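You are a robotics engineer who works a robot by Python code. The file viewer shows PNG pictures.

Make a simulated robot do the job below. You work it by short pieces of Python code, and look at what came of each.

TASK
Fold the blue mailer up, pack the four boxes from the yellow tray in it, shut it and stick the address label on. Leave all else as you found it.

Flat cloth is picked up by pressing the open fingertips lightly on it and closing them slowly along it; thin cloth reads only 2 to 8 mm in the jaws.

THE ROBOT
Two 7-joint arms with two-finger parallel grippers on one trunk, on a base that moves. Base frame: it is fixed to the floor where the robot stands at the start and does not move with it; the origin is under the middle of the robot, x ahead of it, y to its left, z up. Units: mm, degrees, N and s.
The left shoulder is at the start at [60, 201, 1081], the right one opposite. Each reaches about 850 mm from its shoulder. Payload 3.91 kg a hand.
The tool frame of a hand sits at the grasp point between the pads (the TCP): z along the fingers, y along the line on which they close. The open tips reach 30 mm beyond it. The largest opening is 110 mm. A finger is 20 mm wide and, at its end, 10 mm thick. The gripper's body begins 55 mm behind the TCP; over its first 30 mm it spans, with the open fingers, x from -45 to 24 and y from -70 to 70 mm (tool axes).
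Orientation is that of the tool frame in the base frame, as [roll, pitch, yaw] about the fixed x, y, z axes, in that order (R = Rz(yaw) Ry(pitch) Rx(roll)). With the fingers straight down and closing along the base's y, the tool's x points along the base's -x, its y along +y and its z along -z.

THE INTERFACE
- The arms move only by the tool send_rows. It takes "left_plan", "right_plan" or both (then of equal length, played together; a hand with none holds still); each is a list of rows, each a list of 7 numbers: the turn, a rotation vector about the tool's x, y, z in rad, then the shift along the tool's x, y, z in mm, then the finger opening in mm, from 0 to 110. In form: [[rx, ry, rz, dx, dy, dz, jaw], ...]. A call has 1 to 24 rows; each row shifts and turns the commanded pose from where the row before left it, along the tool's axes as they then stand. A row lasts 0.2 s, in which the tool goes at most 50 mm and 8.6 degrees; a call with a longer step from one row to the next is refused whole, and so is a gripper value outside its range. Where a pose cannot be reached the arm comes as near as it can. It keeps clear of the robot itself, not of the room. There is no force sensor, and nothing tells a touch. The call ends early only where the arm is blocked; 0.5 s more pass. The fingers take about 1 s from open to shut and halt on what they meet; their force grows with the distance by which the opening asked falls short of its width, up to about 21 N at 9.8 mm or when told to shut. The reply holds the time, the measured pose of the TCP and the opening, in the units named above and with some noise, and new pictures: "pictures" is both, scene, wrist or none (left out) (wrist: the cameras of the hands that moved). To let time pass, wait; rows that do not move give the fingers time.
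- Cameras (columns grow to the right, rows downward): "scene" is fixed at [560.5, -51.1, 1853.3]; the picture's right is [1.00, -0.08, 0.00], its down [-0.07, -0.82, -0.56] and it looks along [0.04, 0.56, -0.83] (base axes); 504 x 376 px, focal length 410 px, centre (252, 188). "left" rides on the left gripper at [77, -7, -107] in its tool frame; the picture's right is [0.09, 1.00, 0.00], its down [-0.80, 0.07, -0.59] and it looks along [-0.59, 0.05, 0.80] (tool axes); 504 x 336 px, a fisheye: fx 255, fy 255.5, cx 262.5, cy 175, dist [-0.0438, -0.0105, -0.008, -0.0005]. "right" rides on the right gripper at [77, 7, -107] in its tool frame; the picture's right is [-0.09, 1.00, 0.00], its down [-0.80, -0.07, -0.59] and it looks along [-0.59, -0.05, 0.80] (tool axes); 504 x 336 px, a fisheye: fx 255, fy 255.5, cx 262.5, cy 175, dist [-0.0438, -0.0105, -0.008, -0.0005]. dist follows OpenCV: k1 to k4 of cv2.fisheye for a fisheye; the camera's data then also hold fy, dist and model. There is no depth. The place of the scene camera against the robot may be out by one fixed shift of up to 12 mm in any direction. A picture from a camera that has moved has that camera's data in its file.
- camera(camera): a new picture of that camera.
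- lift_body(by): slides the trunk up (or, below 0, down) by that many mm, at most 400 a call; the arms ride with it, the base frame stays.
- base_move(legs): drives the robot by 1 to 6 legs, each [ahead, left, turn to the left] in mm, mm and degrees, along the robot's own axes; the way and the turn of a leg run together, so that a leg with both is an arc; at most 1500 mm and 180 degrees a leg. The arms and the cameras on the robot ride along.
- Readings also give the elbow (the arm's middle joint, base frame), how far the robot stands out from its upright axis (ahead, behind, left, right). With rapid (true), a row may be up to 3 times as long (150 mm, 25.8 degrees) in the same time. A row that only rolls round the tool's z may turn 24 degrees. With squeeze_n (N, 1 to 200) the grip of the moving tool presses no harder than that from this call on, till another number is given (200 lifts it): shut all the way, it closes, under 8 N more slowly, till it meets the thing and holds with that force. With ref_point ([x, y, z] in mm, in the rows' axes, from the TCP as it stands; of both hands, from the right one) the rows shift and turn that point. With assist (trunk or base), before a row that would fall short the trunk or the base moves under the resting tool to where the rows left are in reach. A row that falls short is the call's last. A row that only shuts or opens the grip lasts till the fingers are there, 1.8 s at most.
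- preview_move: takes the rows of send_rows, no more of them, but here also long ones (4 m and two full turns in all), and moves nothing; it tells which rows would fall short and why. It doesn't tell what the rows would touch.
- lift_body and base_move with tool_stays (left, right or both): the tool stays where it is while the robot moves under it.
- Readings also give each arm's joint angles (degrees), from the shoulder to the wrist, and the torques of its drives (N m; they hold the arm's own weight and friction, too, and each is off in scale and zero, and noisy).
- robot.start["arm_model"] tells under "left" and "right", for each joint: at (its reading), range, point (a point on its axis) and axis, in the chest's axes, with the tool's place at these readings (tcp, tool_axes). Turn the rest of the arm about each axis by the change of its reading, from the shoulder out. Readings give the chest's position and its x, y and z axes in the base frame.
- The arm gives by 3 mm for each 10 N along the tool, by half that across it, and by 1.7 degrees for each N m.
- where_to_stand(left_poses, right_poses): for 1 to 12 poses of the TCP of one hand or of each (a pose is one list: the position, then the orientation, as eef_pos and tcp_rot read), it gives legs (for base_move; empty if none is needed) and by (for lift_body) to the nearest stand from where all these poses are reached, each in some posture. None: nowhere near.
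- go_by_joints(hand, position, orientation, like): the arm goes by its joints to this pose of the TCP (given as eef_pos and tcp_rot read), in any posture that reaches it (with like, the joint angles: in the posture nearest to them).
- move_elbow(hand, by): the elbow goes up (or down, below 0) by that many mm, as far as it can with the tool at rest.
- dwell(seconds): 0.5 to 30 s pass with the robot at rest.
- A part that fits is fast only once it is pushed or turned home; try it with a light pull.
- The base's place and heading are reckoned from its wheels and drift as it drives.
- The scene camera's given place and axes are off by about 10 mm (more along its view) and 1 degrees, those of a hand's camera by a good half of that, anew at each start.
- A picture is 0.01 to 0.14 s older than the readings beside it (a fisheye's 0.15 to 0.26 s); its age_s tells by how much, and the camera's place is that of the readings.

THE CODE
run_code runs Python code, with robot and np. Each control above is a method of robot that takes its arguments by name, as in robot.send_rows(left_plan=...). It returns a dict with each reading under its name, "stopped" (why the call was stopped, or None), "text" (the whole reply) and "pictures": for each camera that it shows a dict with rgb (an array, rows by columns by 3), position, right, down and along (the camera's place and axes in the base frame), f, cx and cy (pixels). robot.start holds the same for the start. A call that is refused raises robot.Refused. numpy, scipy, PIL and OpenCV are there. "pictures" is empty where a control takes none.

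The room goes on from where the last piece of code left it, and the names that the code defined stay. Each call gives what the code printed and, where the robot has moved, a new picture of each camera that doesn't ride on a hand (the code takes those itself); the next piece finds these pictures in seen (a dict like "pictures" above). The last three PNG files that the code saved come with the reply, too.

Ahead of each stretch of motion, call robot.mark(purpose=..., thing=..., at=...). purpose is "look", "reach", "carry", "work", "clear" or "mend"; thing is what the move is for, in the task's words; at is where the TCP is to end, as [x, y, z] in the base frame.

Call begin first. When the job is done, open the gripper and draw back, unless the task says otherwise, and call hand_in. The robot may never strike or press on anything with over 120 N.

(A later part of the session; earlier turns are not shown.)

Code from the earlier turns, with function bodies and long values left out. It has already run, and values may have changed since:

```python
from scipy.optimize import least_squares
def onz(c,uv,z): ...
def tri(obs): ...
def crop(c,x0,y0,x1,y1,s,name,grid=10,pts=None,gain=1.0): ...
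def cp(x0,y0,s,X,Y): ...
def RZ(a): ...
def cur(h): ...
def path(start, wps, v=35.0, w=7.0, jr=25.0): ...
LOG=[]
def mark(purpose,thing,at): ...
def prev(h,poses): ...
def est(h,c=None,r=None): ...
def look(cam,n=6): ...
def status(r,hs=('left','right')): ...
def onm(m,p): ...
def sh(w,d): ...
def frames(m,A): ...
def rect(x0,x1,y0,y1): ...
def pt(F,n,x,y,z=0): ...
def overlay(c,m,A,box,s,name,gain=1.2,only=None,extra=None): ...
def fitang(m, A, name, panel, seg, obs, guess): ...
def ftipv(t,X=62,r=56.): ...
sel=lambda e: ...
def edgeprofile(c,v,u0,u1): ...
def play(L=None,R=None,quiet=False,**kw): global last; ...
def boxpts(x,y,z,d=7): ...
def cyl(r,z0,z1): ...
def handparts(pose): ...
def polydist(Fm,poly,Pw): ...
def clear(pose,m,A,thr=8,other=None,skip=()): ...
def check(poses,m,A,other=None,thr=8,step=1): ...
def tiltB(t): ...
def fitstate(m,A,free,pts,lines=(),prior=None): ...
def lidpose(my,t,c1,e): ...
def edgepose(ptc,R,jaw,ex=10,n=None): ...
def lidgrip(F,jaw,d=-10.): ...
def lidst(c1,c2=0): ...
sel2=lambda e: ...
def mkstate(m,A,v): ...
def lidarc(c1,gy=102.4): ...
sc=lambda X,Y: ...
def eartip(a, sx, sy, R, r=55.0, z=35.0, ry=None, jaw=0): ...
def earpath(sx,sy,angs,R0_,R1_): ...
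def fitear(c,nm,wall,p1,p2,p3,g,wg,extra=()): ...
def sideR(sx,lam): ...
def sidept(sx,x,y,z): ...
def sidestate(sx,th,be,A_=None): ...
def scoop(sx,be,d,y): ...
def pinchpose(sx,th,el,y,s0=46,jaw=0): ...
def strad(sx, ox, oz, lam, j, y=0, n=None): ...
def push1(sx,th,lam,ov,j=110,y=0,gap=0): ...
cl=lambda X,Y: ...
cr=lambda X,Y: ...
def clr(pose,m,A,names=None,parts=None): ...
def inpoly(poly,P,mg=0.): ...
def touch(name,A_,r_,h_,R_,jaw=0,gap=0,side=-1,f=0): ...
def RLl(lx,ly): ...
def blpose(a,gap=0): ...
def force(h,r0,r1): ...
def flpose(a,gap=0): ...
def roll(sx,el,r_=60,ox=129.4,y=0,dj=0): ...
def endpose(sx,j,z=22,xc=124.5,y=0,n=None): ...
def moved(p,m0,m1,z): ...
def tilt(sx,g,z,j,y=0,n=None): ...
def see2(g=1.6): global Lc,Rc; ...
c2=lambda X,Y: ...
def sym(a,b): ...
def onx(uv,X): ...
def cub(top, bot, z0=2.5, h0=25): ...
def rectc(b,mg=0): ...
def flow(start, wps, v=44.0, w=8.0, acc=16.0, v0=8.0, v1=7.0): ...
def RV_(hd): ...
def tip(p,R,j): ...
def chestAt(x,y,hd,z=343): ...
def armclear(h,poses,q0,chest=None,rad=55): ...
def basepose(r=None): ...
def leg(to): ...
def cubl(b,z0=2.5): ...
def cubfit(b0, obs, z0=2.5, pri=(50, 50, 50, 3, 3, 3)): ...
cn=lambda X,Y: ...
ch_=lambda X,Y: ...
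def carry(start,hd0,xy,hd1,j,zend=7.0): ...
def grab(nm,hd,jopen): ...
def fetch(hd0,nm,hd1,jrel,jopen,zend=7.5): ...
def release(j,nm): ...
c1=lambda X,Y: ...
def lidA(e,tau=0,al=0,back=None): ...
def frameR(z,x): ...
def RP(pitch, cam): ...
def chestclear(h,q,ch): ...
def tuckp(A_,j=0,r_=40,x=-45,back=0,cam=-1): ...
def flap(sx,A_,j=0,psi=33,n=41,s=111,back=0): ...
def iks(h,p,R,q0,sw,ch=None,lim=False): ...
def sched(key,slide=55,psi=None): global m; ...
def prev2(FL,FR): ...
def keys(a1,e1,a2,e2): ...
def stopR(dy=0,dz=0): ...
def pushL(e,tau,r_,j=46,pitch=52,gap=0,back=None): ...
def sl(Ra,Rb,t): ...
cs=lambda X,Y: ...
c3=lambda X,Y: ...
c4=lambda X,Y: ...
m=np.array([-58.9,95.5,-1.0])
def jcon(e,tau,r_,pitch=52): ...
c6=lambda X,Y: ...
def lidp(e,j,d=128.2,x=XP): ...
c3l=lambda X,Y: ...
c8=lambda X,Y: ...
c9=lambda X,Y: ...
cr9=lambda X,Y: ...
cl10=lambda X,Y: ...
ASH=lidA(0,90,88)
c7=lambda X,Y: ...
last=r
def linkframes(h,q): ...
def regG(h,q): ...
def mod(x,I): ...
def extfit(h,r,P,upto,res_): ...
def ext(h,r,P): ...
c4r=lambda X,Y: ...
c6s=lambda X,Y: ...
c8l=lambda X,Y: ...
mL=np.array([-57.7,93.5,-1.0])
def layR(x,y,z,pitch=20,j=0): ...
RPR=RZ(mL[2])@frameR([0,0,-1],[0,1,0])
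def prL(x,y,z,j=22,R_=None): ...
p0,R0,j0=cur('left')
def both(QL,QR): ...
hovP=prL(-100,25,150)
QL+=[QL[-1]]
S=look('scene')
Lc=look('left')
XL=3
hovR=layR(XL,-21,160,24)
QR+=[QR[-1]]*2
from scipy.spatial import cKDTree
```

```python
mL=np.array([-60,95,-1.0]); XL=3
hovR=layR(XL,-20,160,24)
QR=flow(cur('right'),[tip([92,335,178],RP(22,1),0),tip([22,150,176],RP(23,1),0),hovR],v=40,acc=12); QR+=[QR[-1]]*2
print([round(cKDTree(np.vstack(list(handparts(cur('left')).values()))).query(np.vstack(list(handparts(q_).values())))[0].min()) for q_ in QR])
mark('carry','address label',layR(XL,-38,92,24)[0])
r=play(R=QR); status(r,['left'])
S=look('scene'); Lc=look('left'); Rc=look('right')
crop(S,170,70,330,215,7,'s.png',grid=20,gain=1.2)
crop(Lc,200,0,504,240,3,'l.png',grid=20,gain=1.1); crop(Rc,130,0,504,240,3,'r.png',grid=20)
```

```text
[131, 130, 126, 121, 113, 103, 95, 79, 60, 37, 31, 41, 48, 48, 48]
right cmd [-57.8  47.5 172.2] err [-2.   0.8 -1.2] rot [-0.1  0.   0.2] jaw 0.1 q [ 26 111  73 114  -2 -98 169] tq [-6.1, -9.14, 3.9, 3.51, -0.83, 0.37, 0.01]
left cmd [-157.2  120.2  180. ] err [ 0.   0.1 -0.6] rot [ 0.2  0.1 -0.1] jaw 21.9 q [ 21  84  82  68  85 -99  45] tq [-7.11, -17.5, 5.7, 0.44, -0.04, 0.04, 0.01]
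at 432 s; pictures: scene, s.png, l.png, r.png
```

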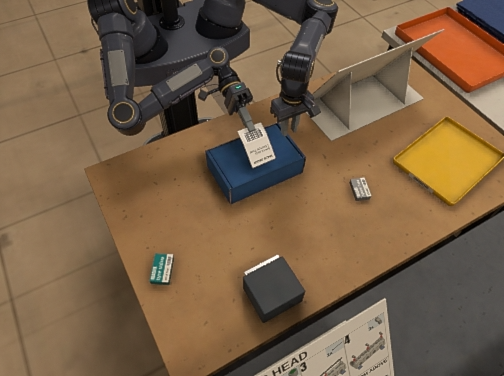

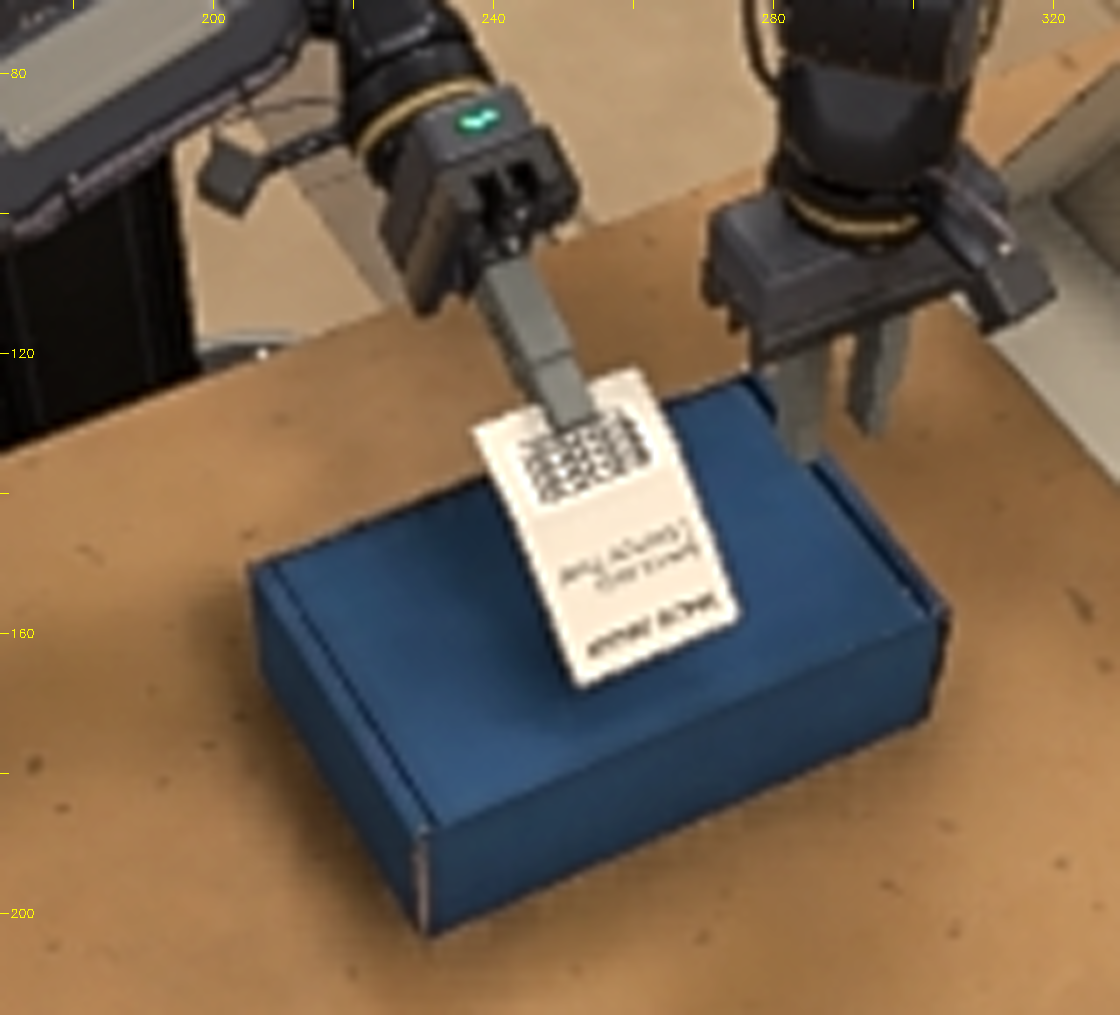

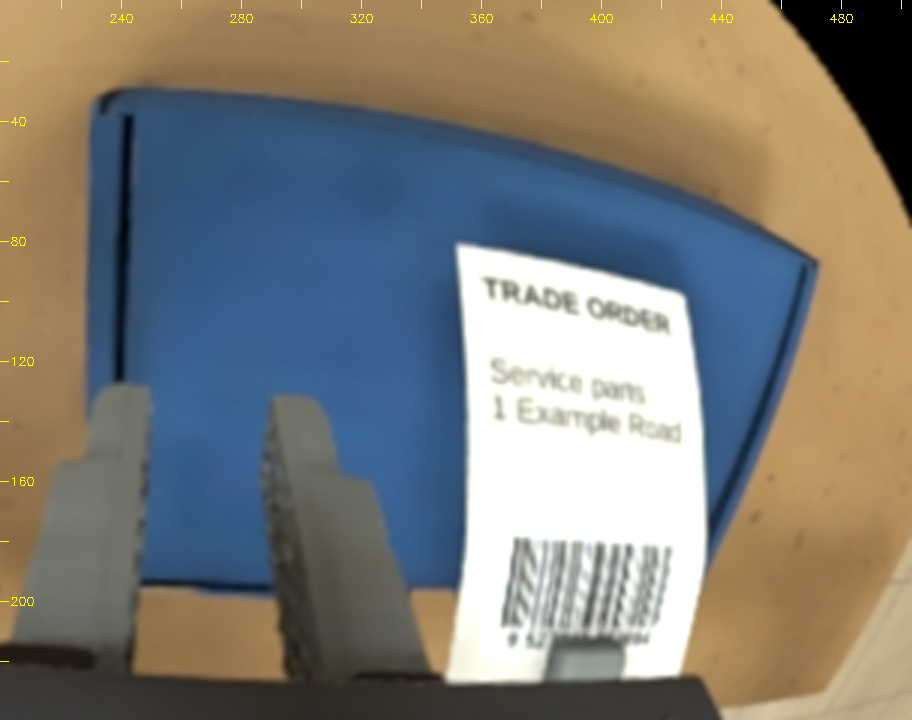

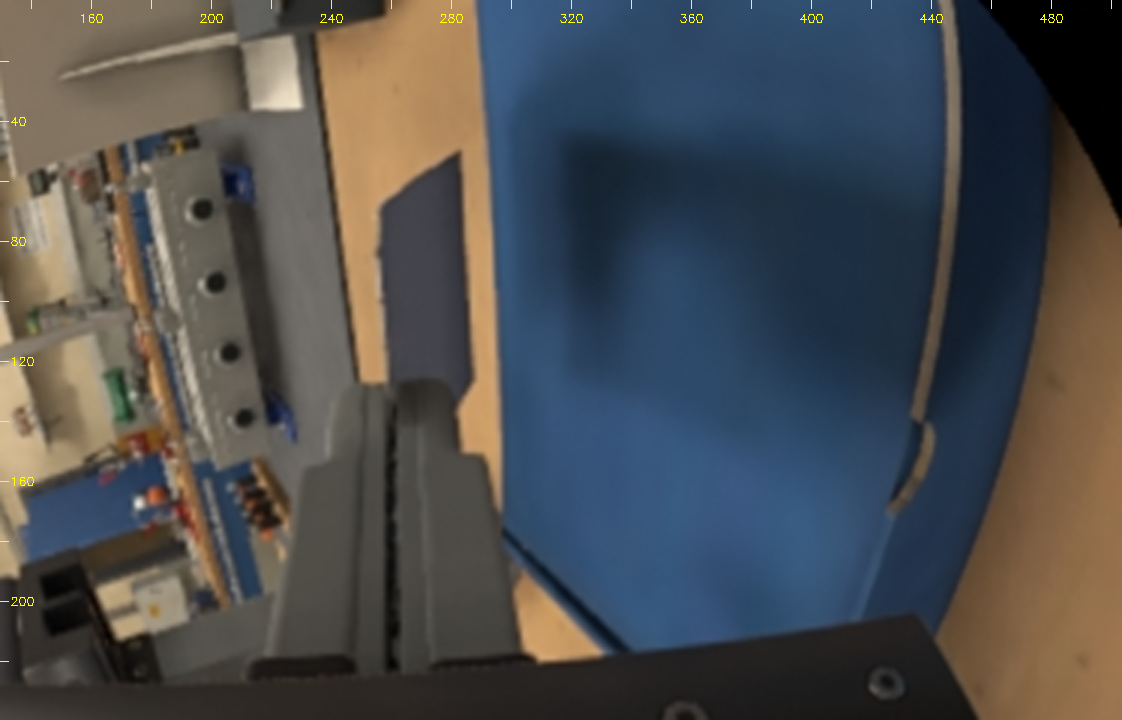

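```python
cl3=lambda X,Y:cp(200,0,3,X,Y); cr3=lambda X,Y:cp(130,0,3,X,Y); cs7=lambda X,Y:cp(170,70,7,X,Y)
pR,RR_=est('right'); print('tip',pR+30*RR_[:,2])
for k,o in {'farR':[(Rc,cr3(461,150)),(Lc,cl3(686,294)),(S,cs7(581,688))],'farL':[(Rc,cr3(473,385)),(Lc,cl3(456,243)),(S,cs7(742,620))]}.items():
    print(k,tri(o[:2]),tri(o))
for p in [(947,20),(952,150),(930,350),(870,580)]: print('wall top',onz(Rc,cr3(*p),79))
for p in [(478,10),(492,250),(503,500)]: print('lid back',onz(Rc,cr3(*p),81.5))
```

```text
tip [-59.4  75.8 158.8]
farR (array([-18.7, 151.9,  99.2]), [0.9340435633221524, 0.9340435633221487]) (array([-17.3, 150.2,  99.4]), [1.9186739773590489, 1.96390953954716, 2.6304137752496364])
farL (array([-96.3, 152.5,  99.8]), [0.6716253205703877, 0.6716253205703664]) (array([-94.6, 150.9,  99.6]), [1.7297386620178739, 1.9846308418463214, 2.64256776014245])
wall top [[28.2 10.1 79. ]]
wall top [[ 2.9 10.4 79. ]]
wall top [[-35.4  10.7  79. ]]
wall top [[-88.7  10.7  79. ]]
lid back [[ 25.3 164.2  81.5]]
lid back [[-57.2 166.9  81.5]]
lid back [[-156.4  165.9   81.5]]
at 432 s; pictures: none, as the robot has not moved
```

```python
Q=path(cur('right'),[layR(XL,-20.5,142,24)+(2,),layR(XL,-28,130,24)+(2,),layR(XL,-35,115,24)+(2,),layR(XL,-38.5,102,24)+(2,),layR(XL,-39.5,93.5,24)+(2,)]); Q+=[Q[-1]]
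check(Q,mL,ASH,thr=4); prev('right',Q)
r=play(R=Q); status(r,['left'])
S=look('scene'); Lc=look('left'); Rc=look('right')
crop(S,170,70,330,215,7,'s.png',grid=20,gain=1.2)
crop(Lc,200,0,504,240,3,'l.png',grid=20,gain=1.0); crop(Rc,130,0,504,240,3,'r.png',grid=20)
```

```text
9 ['f+-lid 3']
10 ['f+-lid 3']
right preview: every row is in reach
right cmd [-58.2  28.1 105.7] err [-1.   0.2 -0.4] rot [-0.   0.1  0.2] jaw 0.1 q [ 32 117  63 113 -12 -95 173] tq [-5.67, -7.67, 3.56, 4.15, -0.9, 0.24, 0.04]
left cmd [-157.2  120.2  180. ] err [-0.  -0.  -0.5] rot [ 0.2  0.1 -0.1] jaw 21.9 q [ 21  84  82  68  85 -99  45] tq [-7.24, -17.48, 5.74, 0.65, -0.04, 0.02, 0.02]
at 434 s; pictures: scene, s.png, l.png, r.png
```

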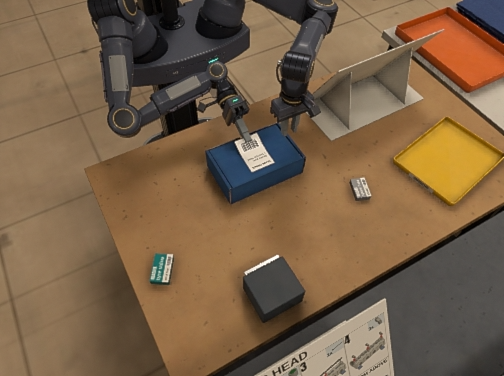

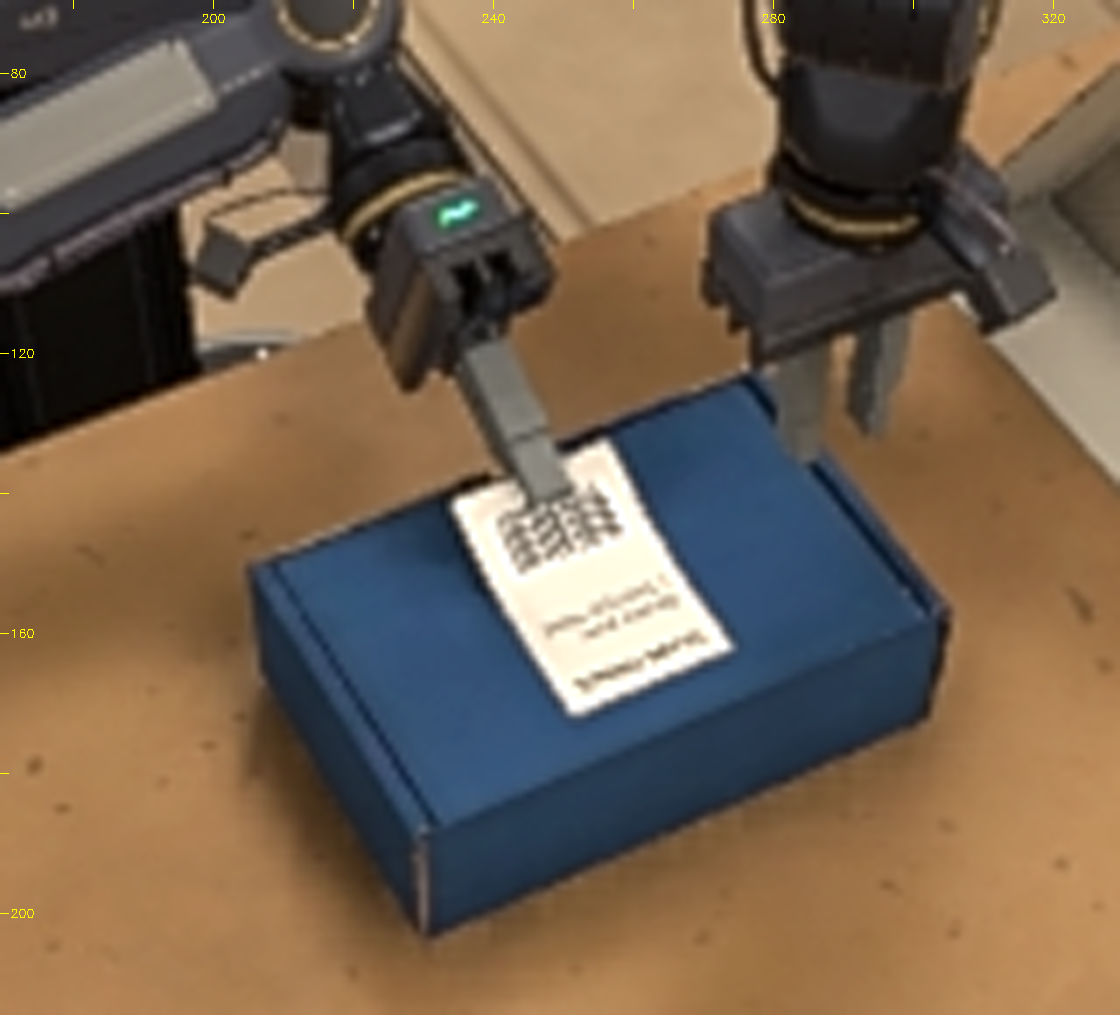

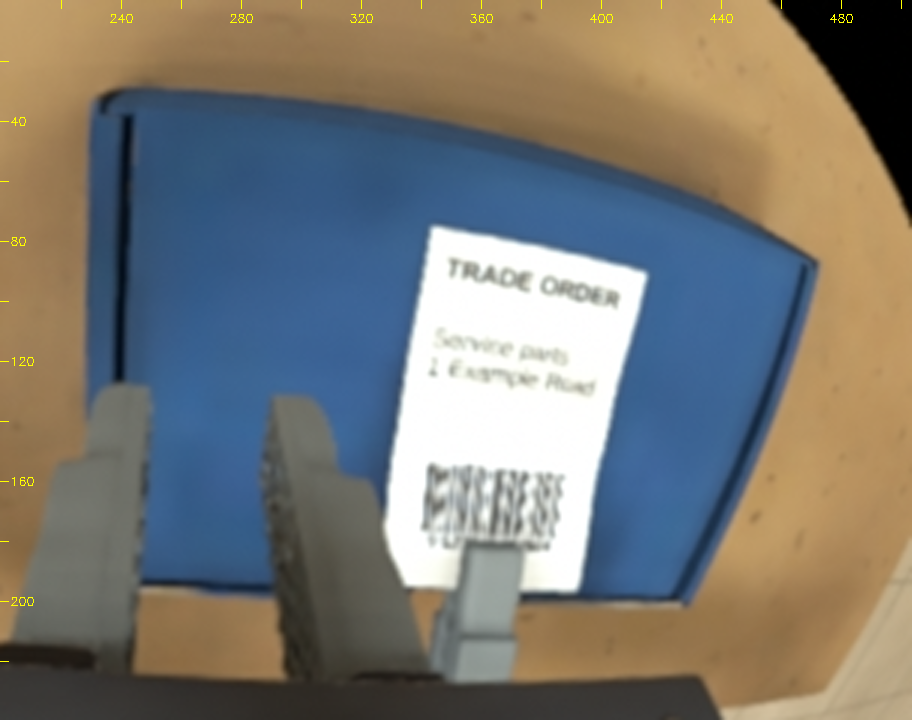

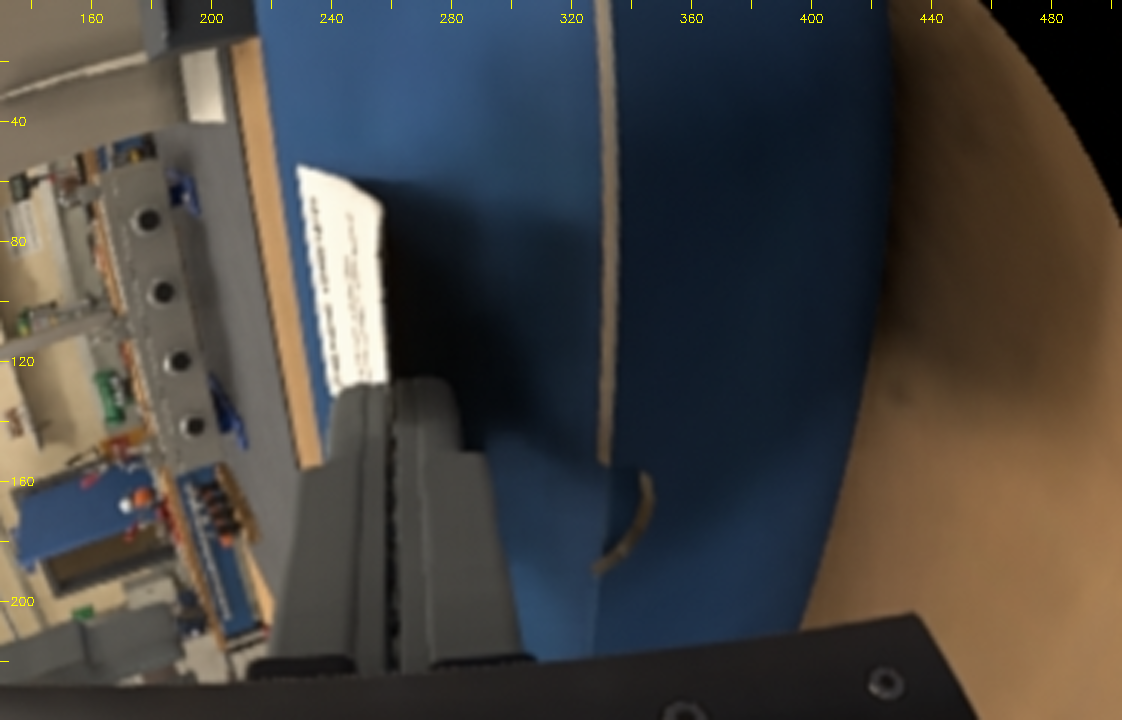

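```python
print([onz(Lc,cl3(*p),81) for p in [(431,226),(648,272)]])
XD=3
QL=flow(cur('left'),[prL(-25,42,120),prL(XD,47,92)],v=36,v1=8)+path(prL(XD,47,92),[prL(XD,47,78.5)+(3,),prL(XD,47,78.5)+(2,)])
check(QL,mL,ASH,other=[cur('right')],thr=0.1); prev('left',QL)
mark('work','address label',QL[-1][0])
r1=play(L=QL[:-5],quiet=True,) if False else None
r=play(L=QL); status(r,['right']); rP=r
Lc=look('left'); Rc=look('right')
crop(Lc,130,0,430,240,3,'l.png',grid=20,gain=1.0); crop(Rc,170,20,370,200,5,'r.png',grid=20)
```

```text
[array([[-96.8, 152.3,  81. ]]), array([[-21.1, 151.7,  81. ]])]
left preview: every row is in reach
left cmd [-56.2 141.9 108.5] err [-0.1 -0.5  0.1] rot [ 0.  0. -0.] jaw 21.9 q [  7  94  76  52  82 -91  46] tq [-6.88, -17.52, 4.2, 0.89, -0.1, 0.15, 0.0]
right cmd [-58.2  28.1 105.7] err [-0.3  0.4 -0.4] rot [-0.   0.1  0.3] jaw 0.1 q [ 32 117  63 113 -12 -95 173] tq [-5.64, -8.43, 3.66, 4.35, -0.82, -0.01, 0.03]
at 436 s; pictures: scene, l.png, r.png
```

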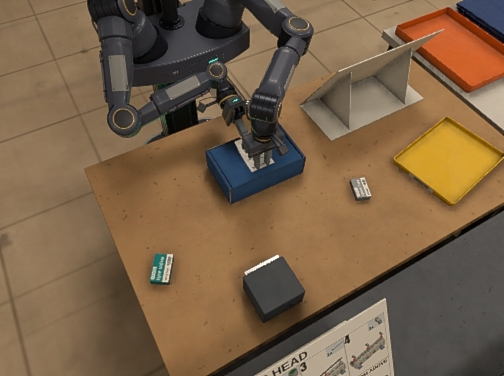

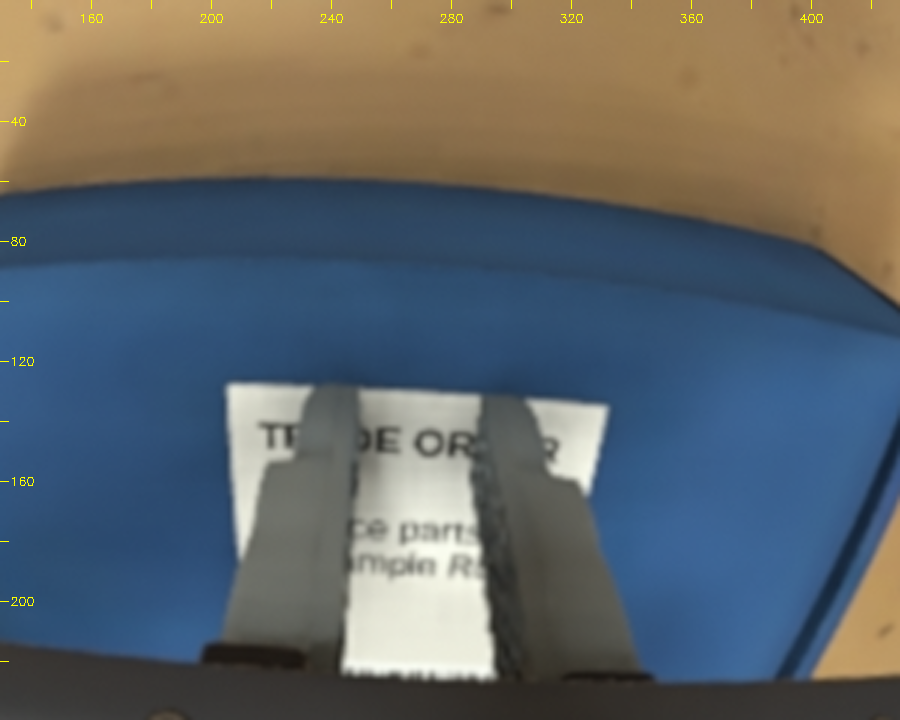

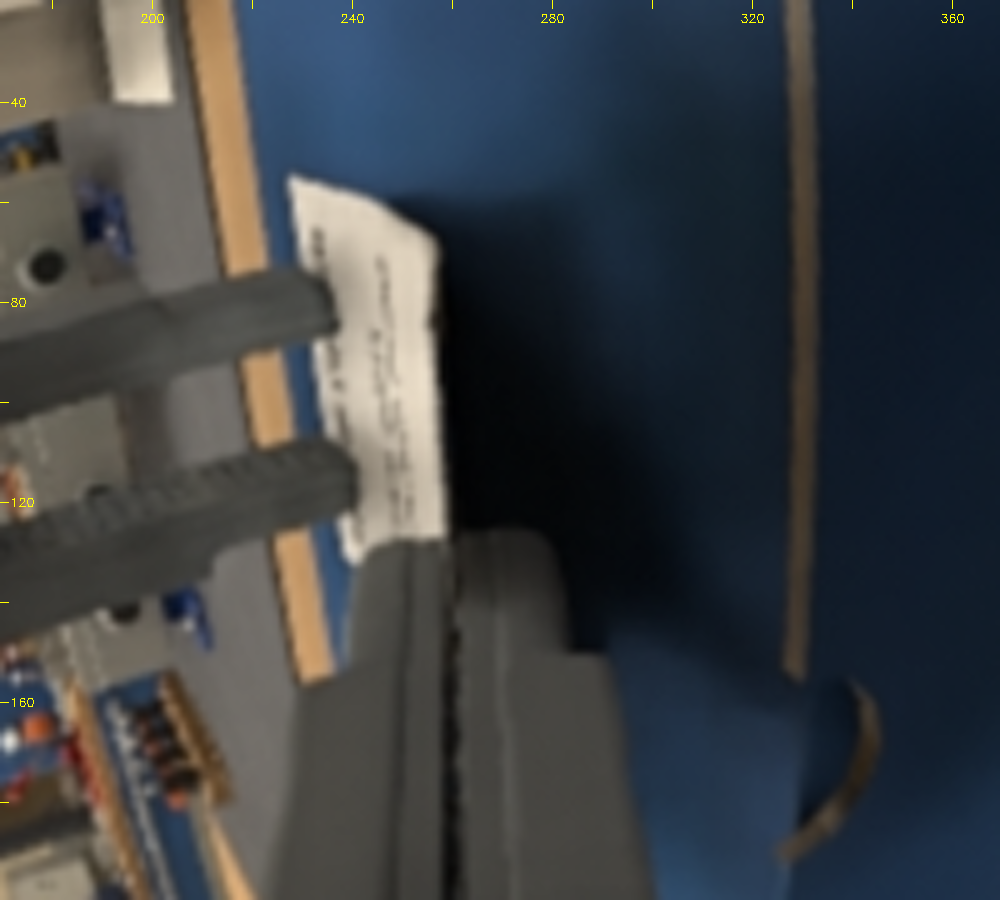

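```python
def fitG(h):
    Qs=np.array([x[h+'_joint angles'] for x in LOG]); Ts=np.array([x[h+'_joint torques'] for x in LOG])
    kk=[i for i in range(1,len(Qs)) if np.abs(Qs[i]-Qs[i-1]).max()>2]; Ys=np.array([regG(h,q) for q in Qs])
    mod_=lambda x,I:(Ys[I]@x[:28])*(1+x[28:35])+x[35:42]
    s_=least_squares(lambda x:np.r_[((mod_(x,kk)-Ts[kk])/np.array([1,1,.6,.6,.2,.2,.15])).ravel(),x[:28]*0.02,x[28:35]*20],np.zeros(42),loss='cauchy')
    print(h,len(kk),np.median(np.abs(Ts[kk]-mod_(s_.x,kk)),axis=0)); return s_.x
XGS={h:fitG(h) for h in('left','right')}
def ext(h,r=None):
    r=r or last; x=XGS[h]; q=np.array(r[h+'_joint angles']); rs=np.array(r[h+'_joint torques'])-((regG(h,q)@x[:28])*(1+x[28:35])+x[35:42]); p,R_,_=cur(h)
    return extfit(h,r,p+30*R_[:,2],7,rs)[0]
print(ext('left'),ext('left',LOG[-2]),ext('right'))
print(onz(Lc,cp(130,0,3,228,384),80),onz(Lc,cp(130,0,3,609,406),80))
print(tri([(Lc,cp(130,0,3,609,406)),(Rc,cp(170,20,5,289,175))]),tri([(Lc,cp(130,0,3,228,384)),(Rc,cp(170,20,5,348,565))]))
```

```text
left 61 [0.3 0.4 0.2 0.3 0.1 0.1 0. ]
right 56 [0.4 0.4 0.2 0.3 0.1 0.1 0. ]
[-0.4 -0.5  1.4] [ 0.1  0.1 -1.3] [-1.   0.7  0.1]
[[-93.8 151.5  80. ]] [[-19.3 151.   80. ]]
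(array([-18. , 149.9,  77.9]), [0.5321773115147408, 0.5321773115147365]) (array([-94.9, 150. ,  77.5]), [0.5547627376509581, 0.5547627376509446])
at 436 s; pictures: none, as the robot has not moved
```

```python
r=play(L=path(cur('left'),[prL(XD,47,76)+(2,),prL(XD,47,76)+(1,)])); print(ext('left'),ext('right'))
Rc=look('right'); crop(Rc,170,20,370,200,5,'r.png',grid=20)
```

```text
left cmd [-56.2 141.9 106. ] err [ 0.2 -0.3  2.1] rot [ 0.1  0.1 -0. ] jaw 21.9 q [  7  94  76  52  82 -91  46] tq [-5.24, -14.21, 2.71, -0.04, -0.21, 0.51, -0.05]
[-0.8 -2.2  8.9] [-0.3  0.6  0.4]
at 437 s; pictures: scene, r.png
```

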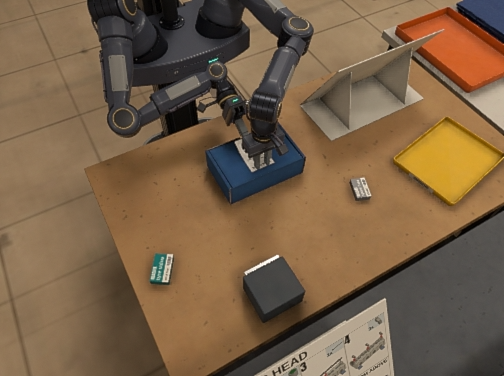

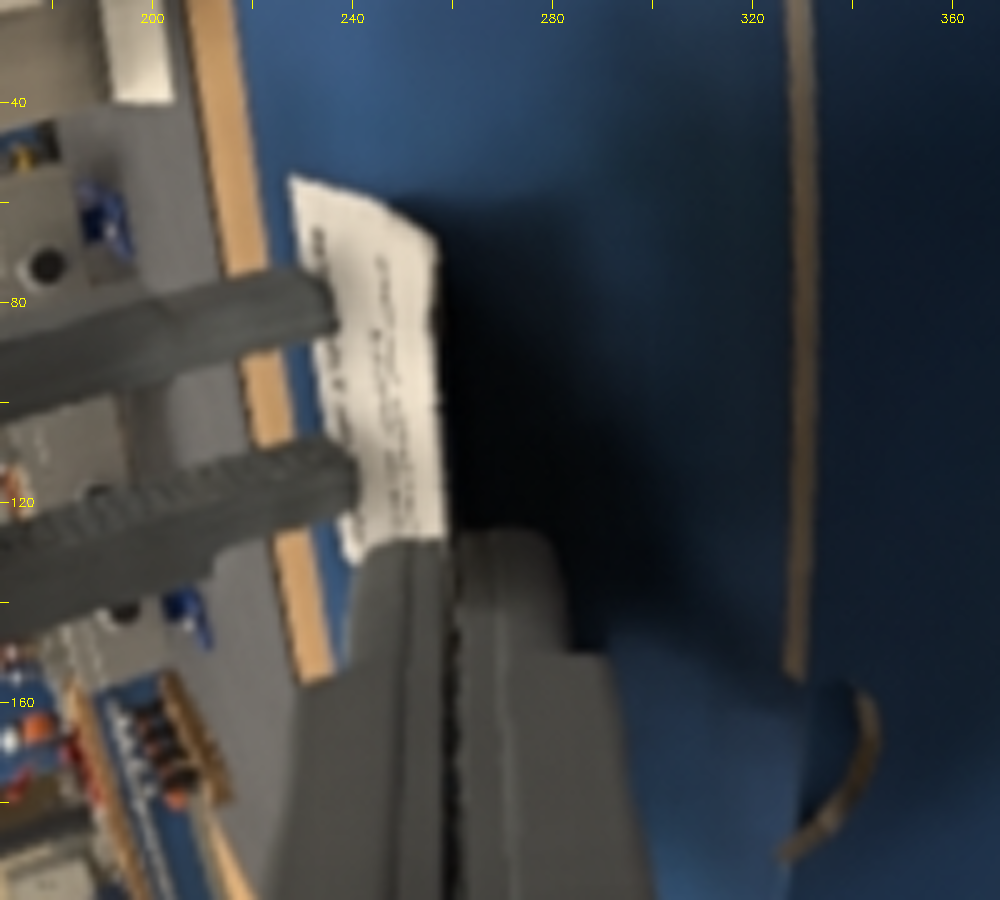

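```python
def dab(y0,y1,z1,zup=85):
    return [prL(XD,y0-2,zup-1)+(1,),prL(XD,y1+1,zup)+(1,),prL(XD,y1,z1+4)+(1,),prL(XD,y1,z1)+(1,),prL(XD,y1,z1)+(1,)]
Q=path(cur('left'),dab(47,30,75.5)+dab(30,13,75))
check(Q,mL,lidA(-3,90,88),other=[cur('right')],thr=-1); prev('left',Q)
mark('work','address label',Q[-1][0])
r=play(L=Q); print(ext('left'),ext('right'))
Lc=look('left'); Rc=look('right')
crop(Lc,130,0,430,240,3,'l.png',grid=20,gain=1.0); crop(Rc,170,20,370,200,5,'r.png',grid=20)
```

```text
left preview: every row is in reach
left cmd [-56.8 107.9 105. ] err [0.2 0.4 3.9] rot [0. 0. 0.] jaw 21.9 q [ 11  93  77  63  81 -93  53] tq [-5.7, -11.29, 2.3, 0.58, 0.07, 0.37, -0.04]
[-1.8 -0.4 11.8] [ 0.6  0.3 -4.3]
at 439 s; pictures: scene, l.png, r.png
```

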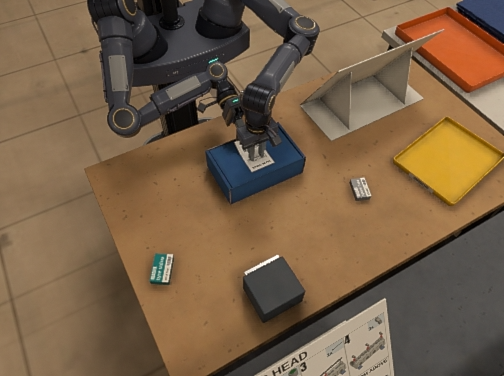

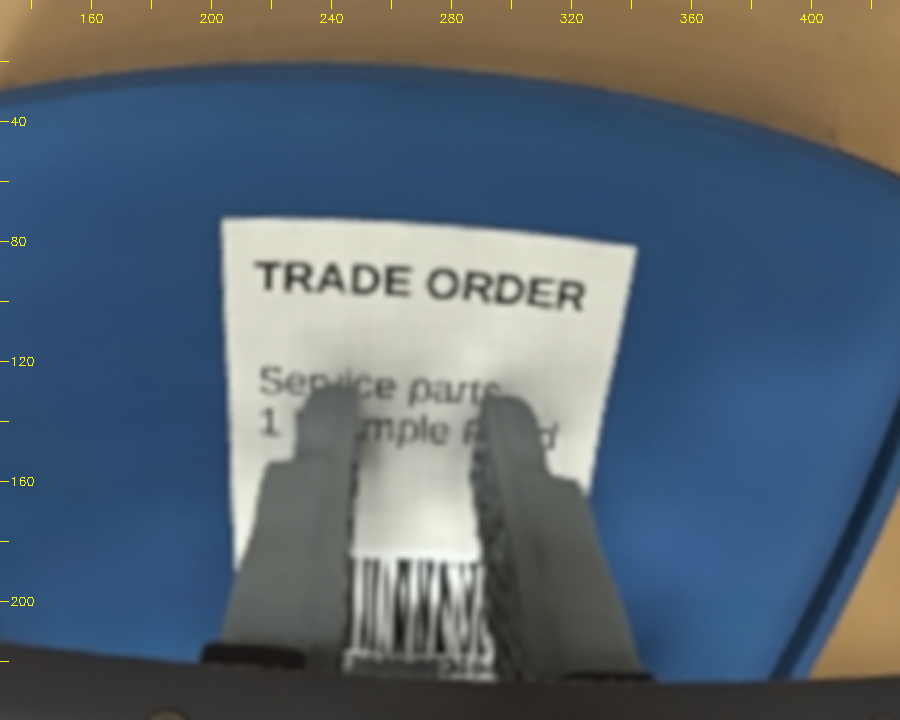

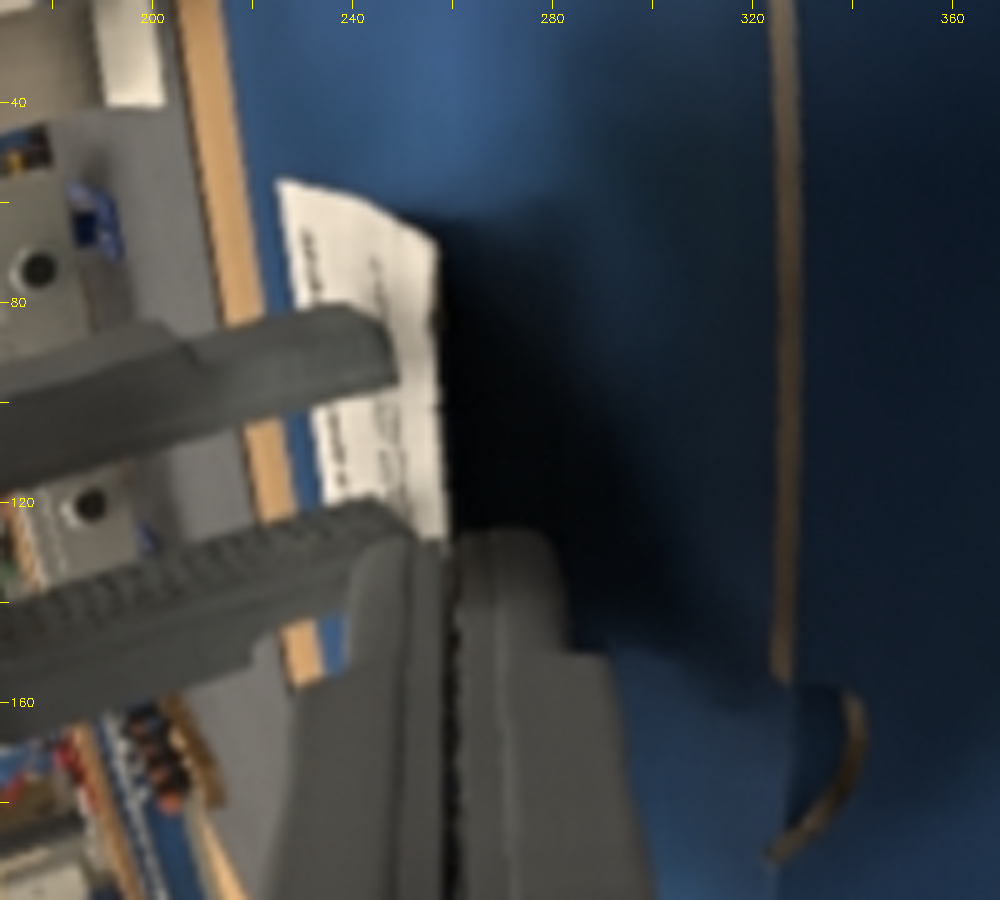

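```python
pr_,Rr_,_=cur('right'); zr=Rr_[:,2]
o1=(pr_+[0,0,1.5],Rr_,10)
out=(pr_+[0,0,1.5]-40*zr,Rr_,12)
park=tip([95,-5,160],RP(48,1),60)
Q=[o1,o1]+flow(o1,[out,(out[0]+[45,-12,25],sl(Rr_,park[1],0.3),30),park],v=36,acc=8,v0=6)
check(Q,mL,lidA(-2,90,88),other=[cur('left')],thr=3); prev('right',Q)
for q_ in Q: print((q_[0]+30*q_[1][:,2]).round(),round(q_[2]))
```

```text
right preview: every row is in reach
[-58.  55.  95.] 10
[-58.  55.  95.] 10
[-58.  46.  98.] 10
[-58.  30. 104.] 11
[-52.  13. 118.] 17
[-22.   6. 130.] 27
[ 10.   2. 141.] 37
[ 42.  -1. 150.] 46
[ 67.  -3. 155.] 53
[ 84.  -4. 159.] 57
[ 95.  -5. 160.] 60
at 439 s; pictures: scene
```

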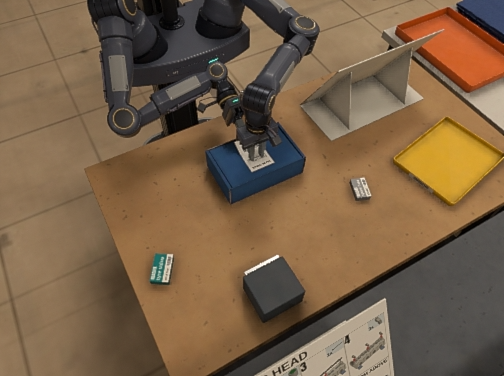

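```python
mark('clear','address label',out[0])
Q=[o1,o1]+flow(o1,[out],v=16,acc=6,v0=6,v1=6); Q+=[Q[-1]]
r=play(R=Q); print(ext('left'),ext('right'))
Lc=look('left'); Rc=look('right'); S=look('scene')
crop(Lc,130,0,430,240,3,'l.png',grid=20,gain=1.0); crop(Rc,170,0,370,200,5,'r.png',grid=20); crop(S,170,70,330,215,7,'s.png',grid=20,gain=1.2)
```

```text
right cmd [-58.8  -8.5 123.5] err [-1.1  0.1  0.7] rot [-0.1 -0.2  0.2] jaw 14.0 q [  31  118   63  119  -13 -103  171] tq [-5.14, -7.94, 3.61, 4.68, -0.76, 0.28, -0.07]
[-0.7 -1.9  7.9] [-0.2  0.6 -0.1]
at 441 s; pictures: scene, l.png, r.png, s.png
```

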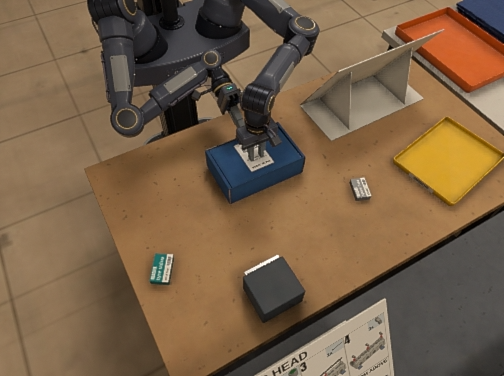

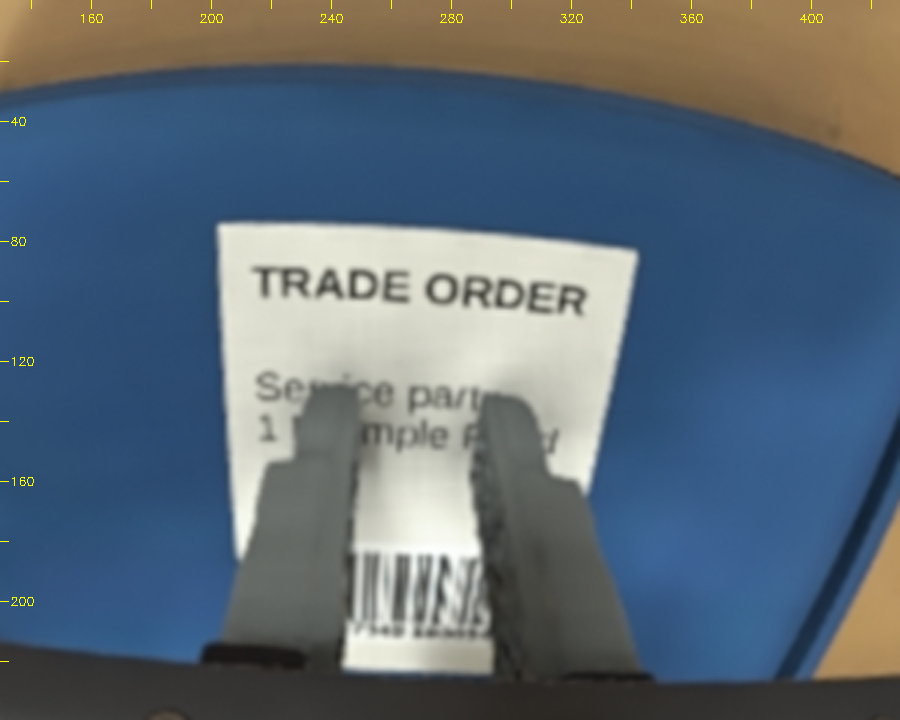

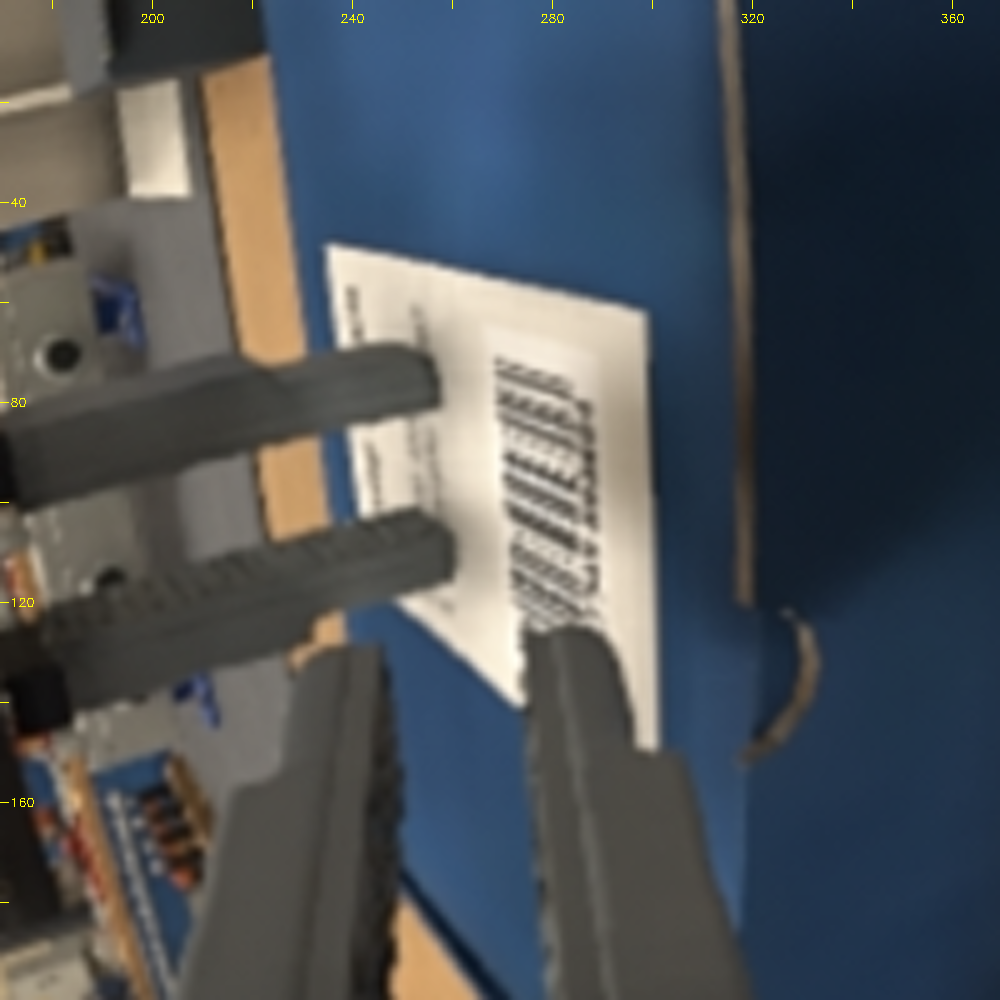

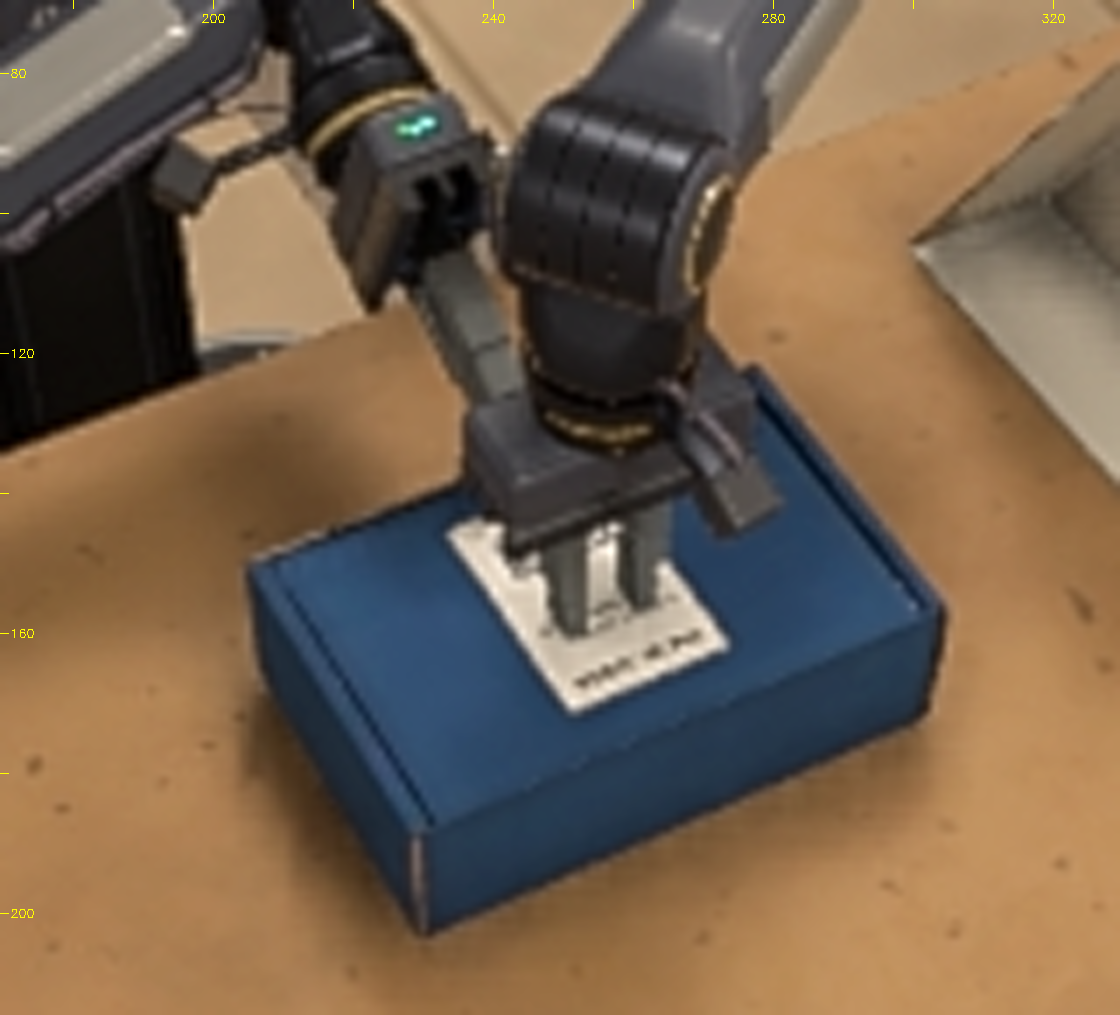

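```python
QR=flow(cur('right'),[(out[0]+[45,-10,25],sl(Rr_,park[1],0.3),30),park],v=40)
prev('right',QR)
mark('clear','address label',park[0])
r=play(R=QR)
Q=path(cur('left'),dab(13,-4,74.6,84)+dab(-4,-21,74.1,84)+dab(-21,-37,73.6,84)+dab(-37,-52,73.2,84))
check(Q,mL,lidA(-4,90,88),other=[cur('right')],thr=-1); prev('left',Q)
mark('work','address label',Q[-1][0])
r=play(L=Q); print(ext('left'))
Lc=look('left'); Rc=look('right'); S=look('scene')
crop(Lc,130,0,430,240,3,'l.png',grid=20,gain=1.0); crop(Rc,0,0,504,336,2,'r.png',grid=20); crop(S,170,70,330,215,7,'s.png',grid=20,gain=1.2)
```

```text
right preview: every row is in reach
right cmd [ 95.  -25.1 182.3] err [-0.2 -0.3 -0.2] rot [-0.2  0.1  0.3] jaw 60.4 q [  51   99   89  134   37 -103  157] tq [-5.32, -8.42, 3.43, 1.48, -0.49, 0.38, -0.05]
left preview: every row is in reach
left cmd [-57.9  43.  103.2] err [1.3 0.7 2.5] rot [ 0.1  0.  -0. ] jaw 21.9 q [ 17  93  76  81  80 -94  64] tq [-5.74, -13.11, 3.99, 0.52, -0.1, 0.17, -0.06]
[-0.6 -0.5  5.9]
at 446 s; pictures: scene, l.png, r.png, s.png
```

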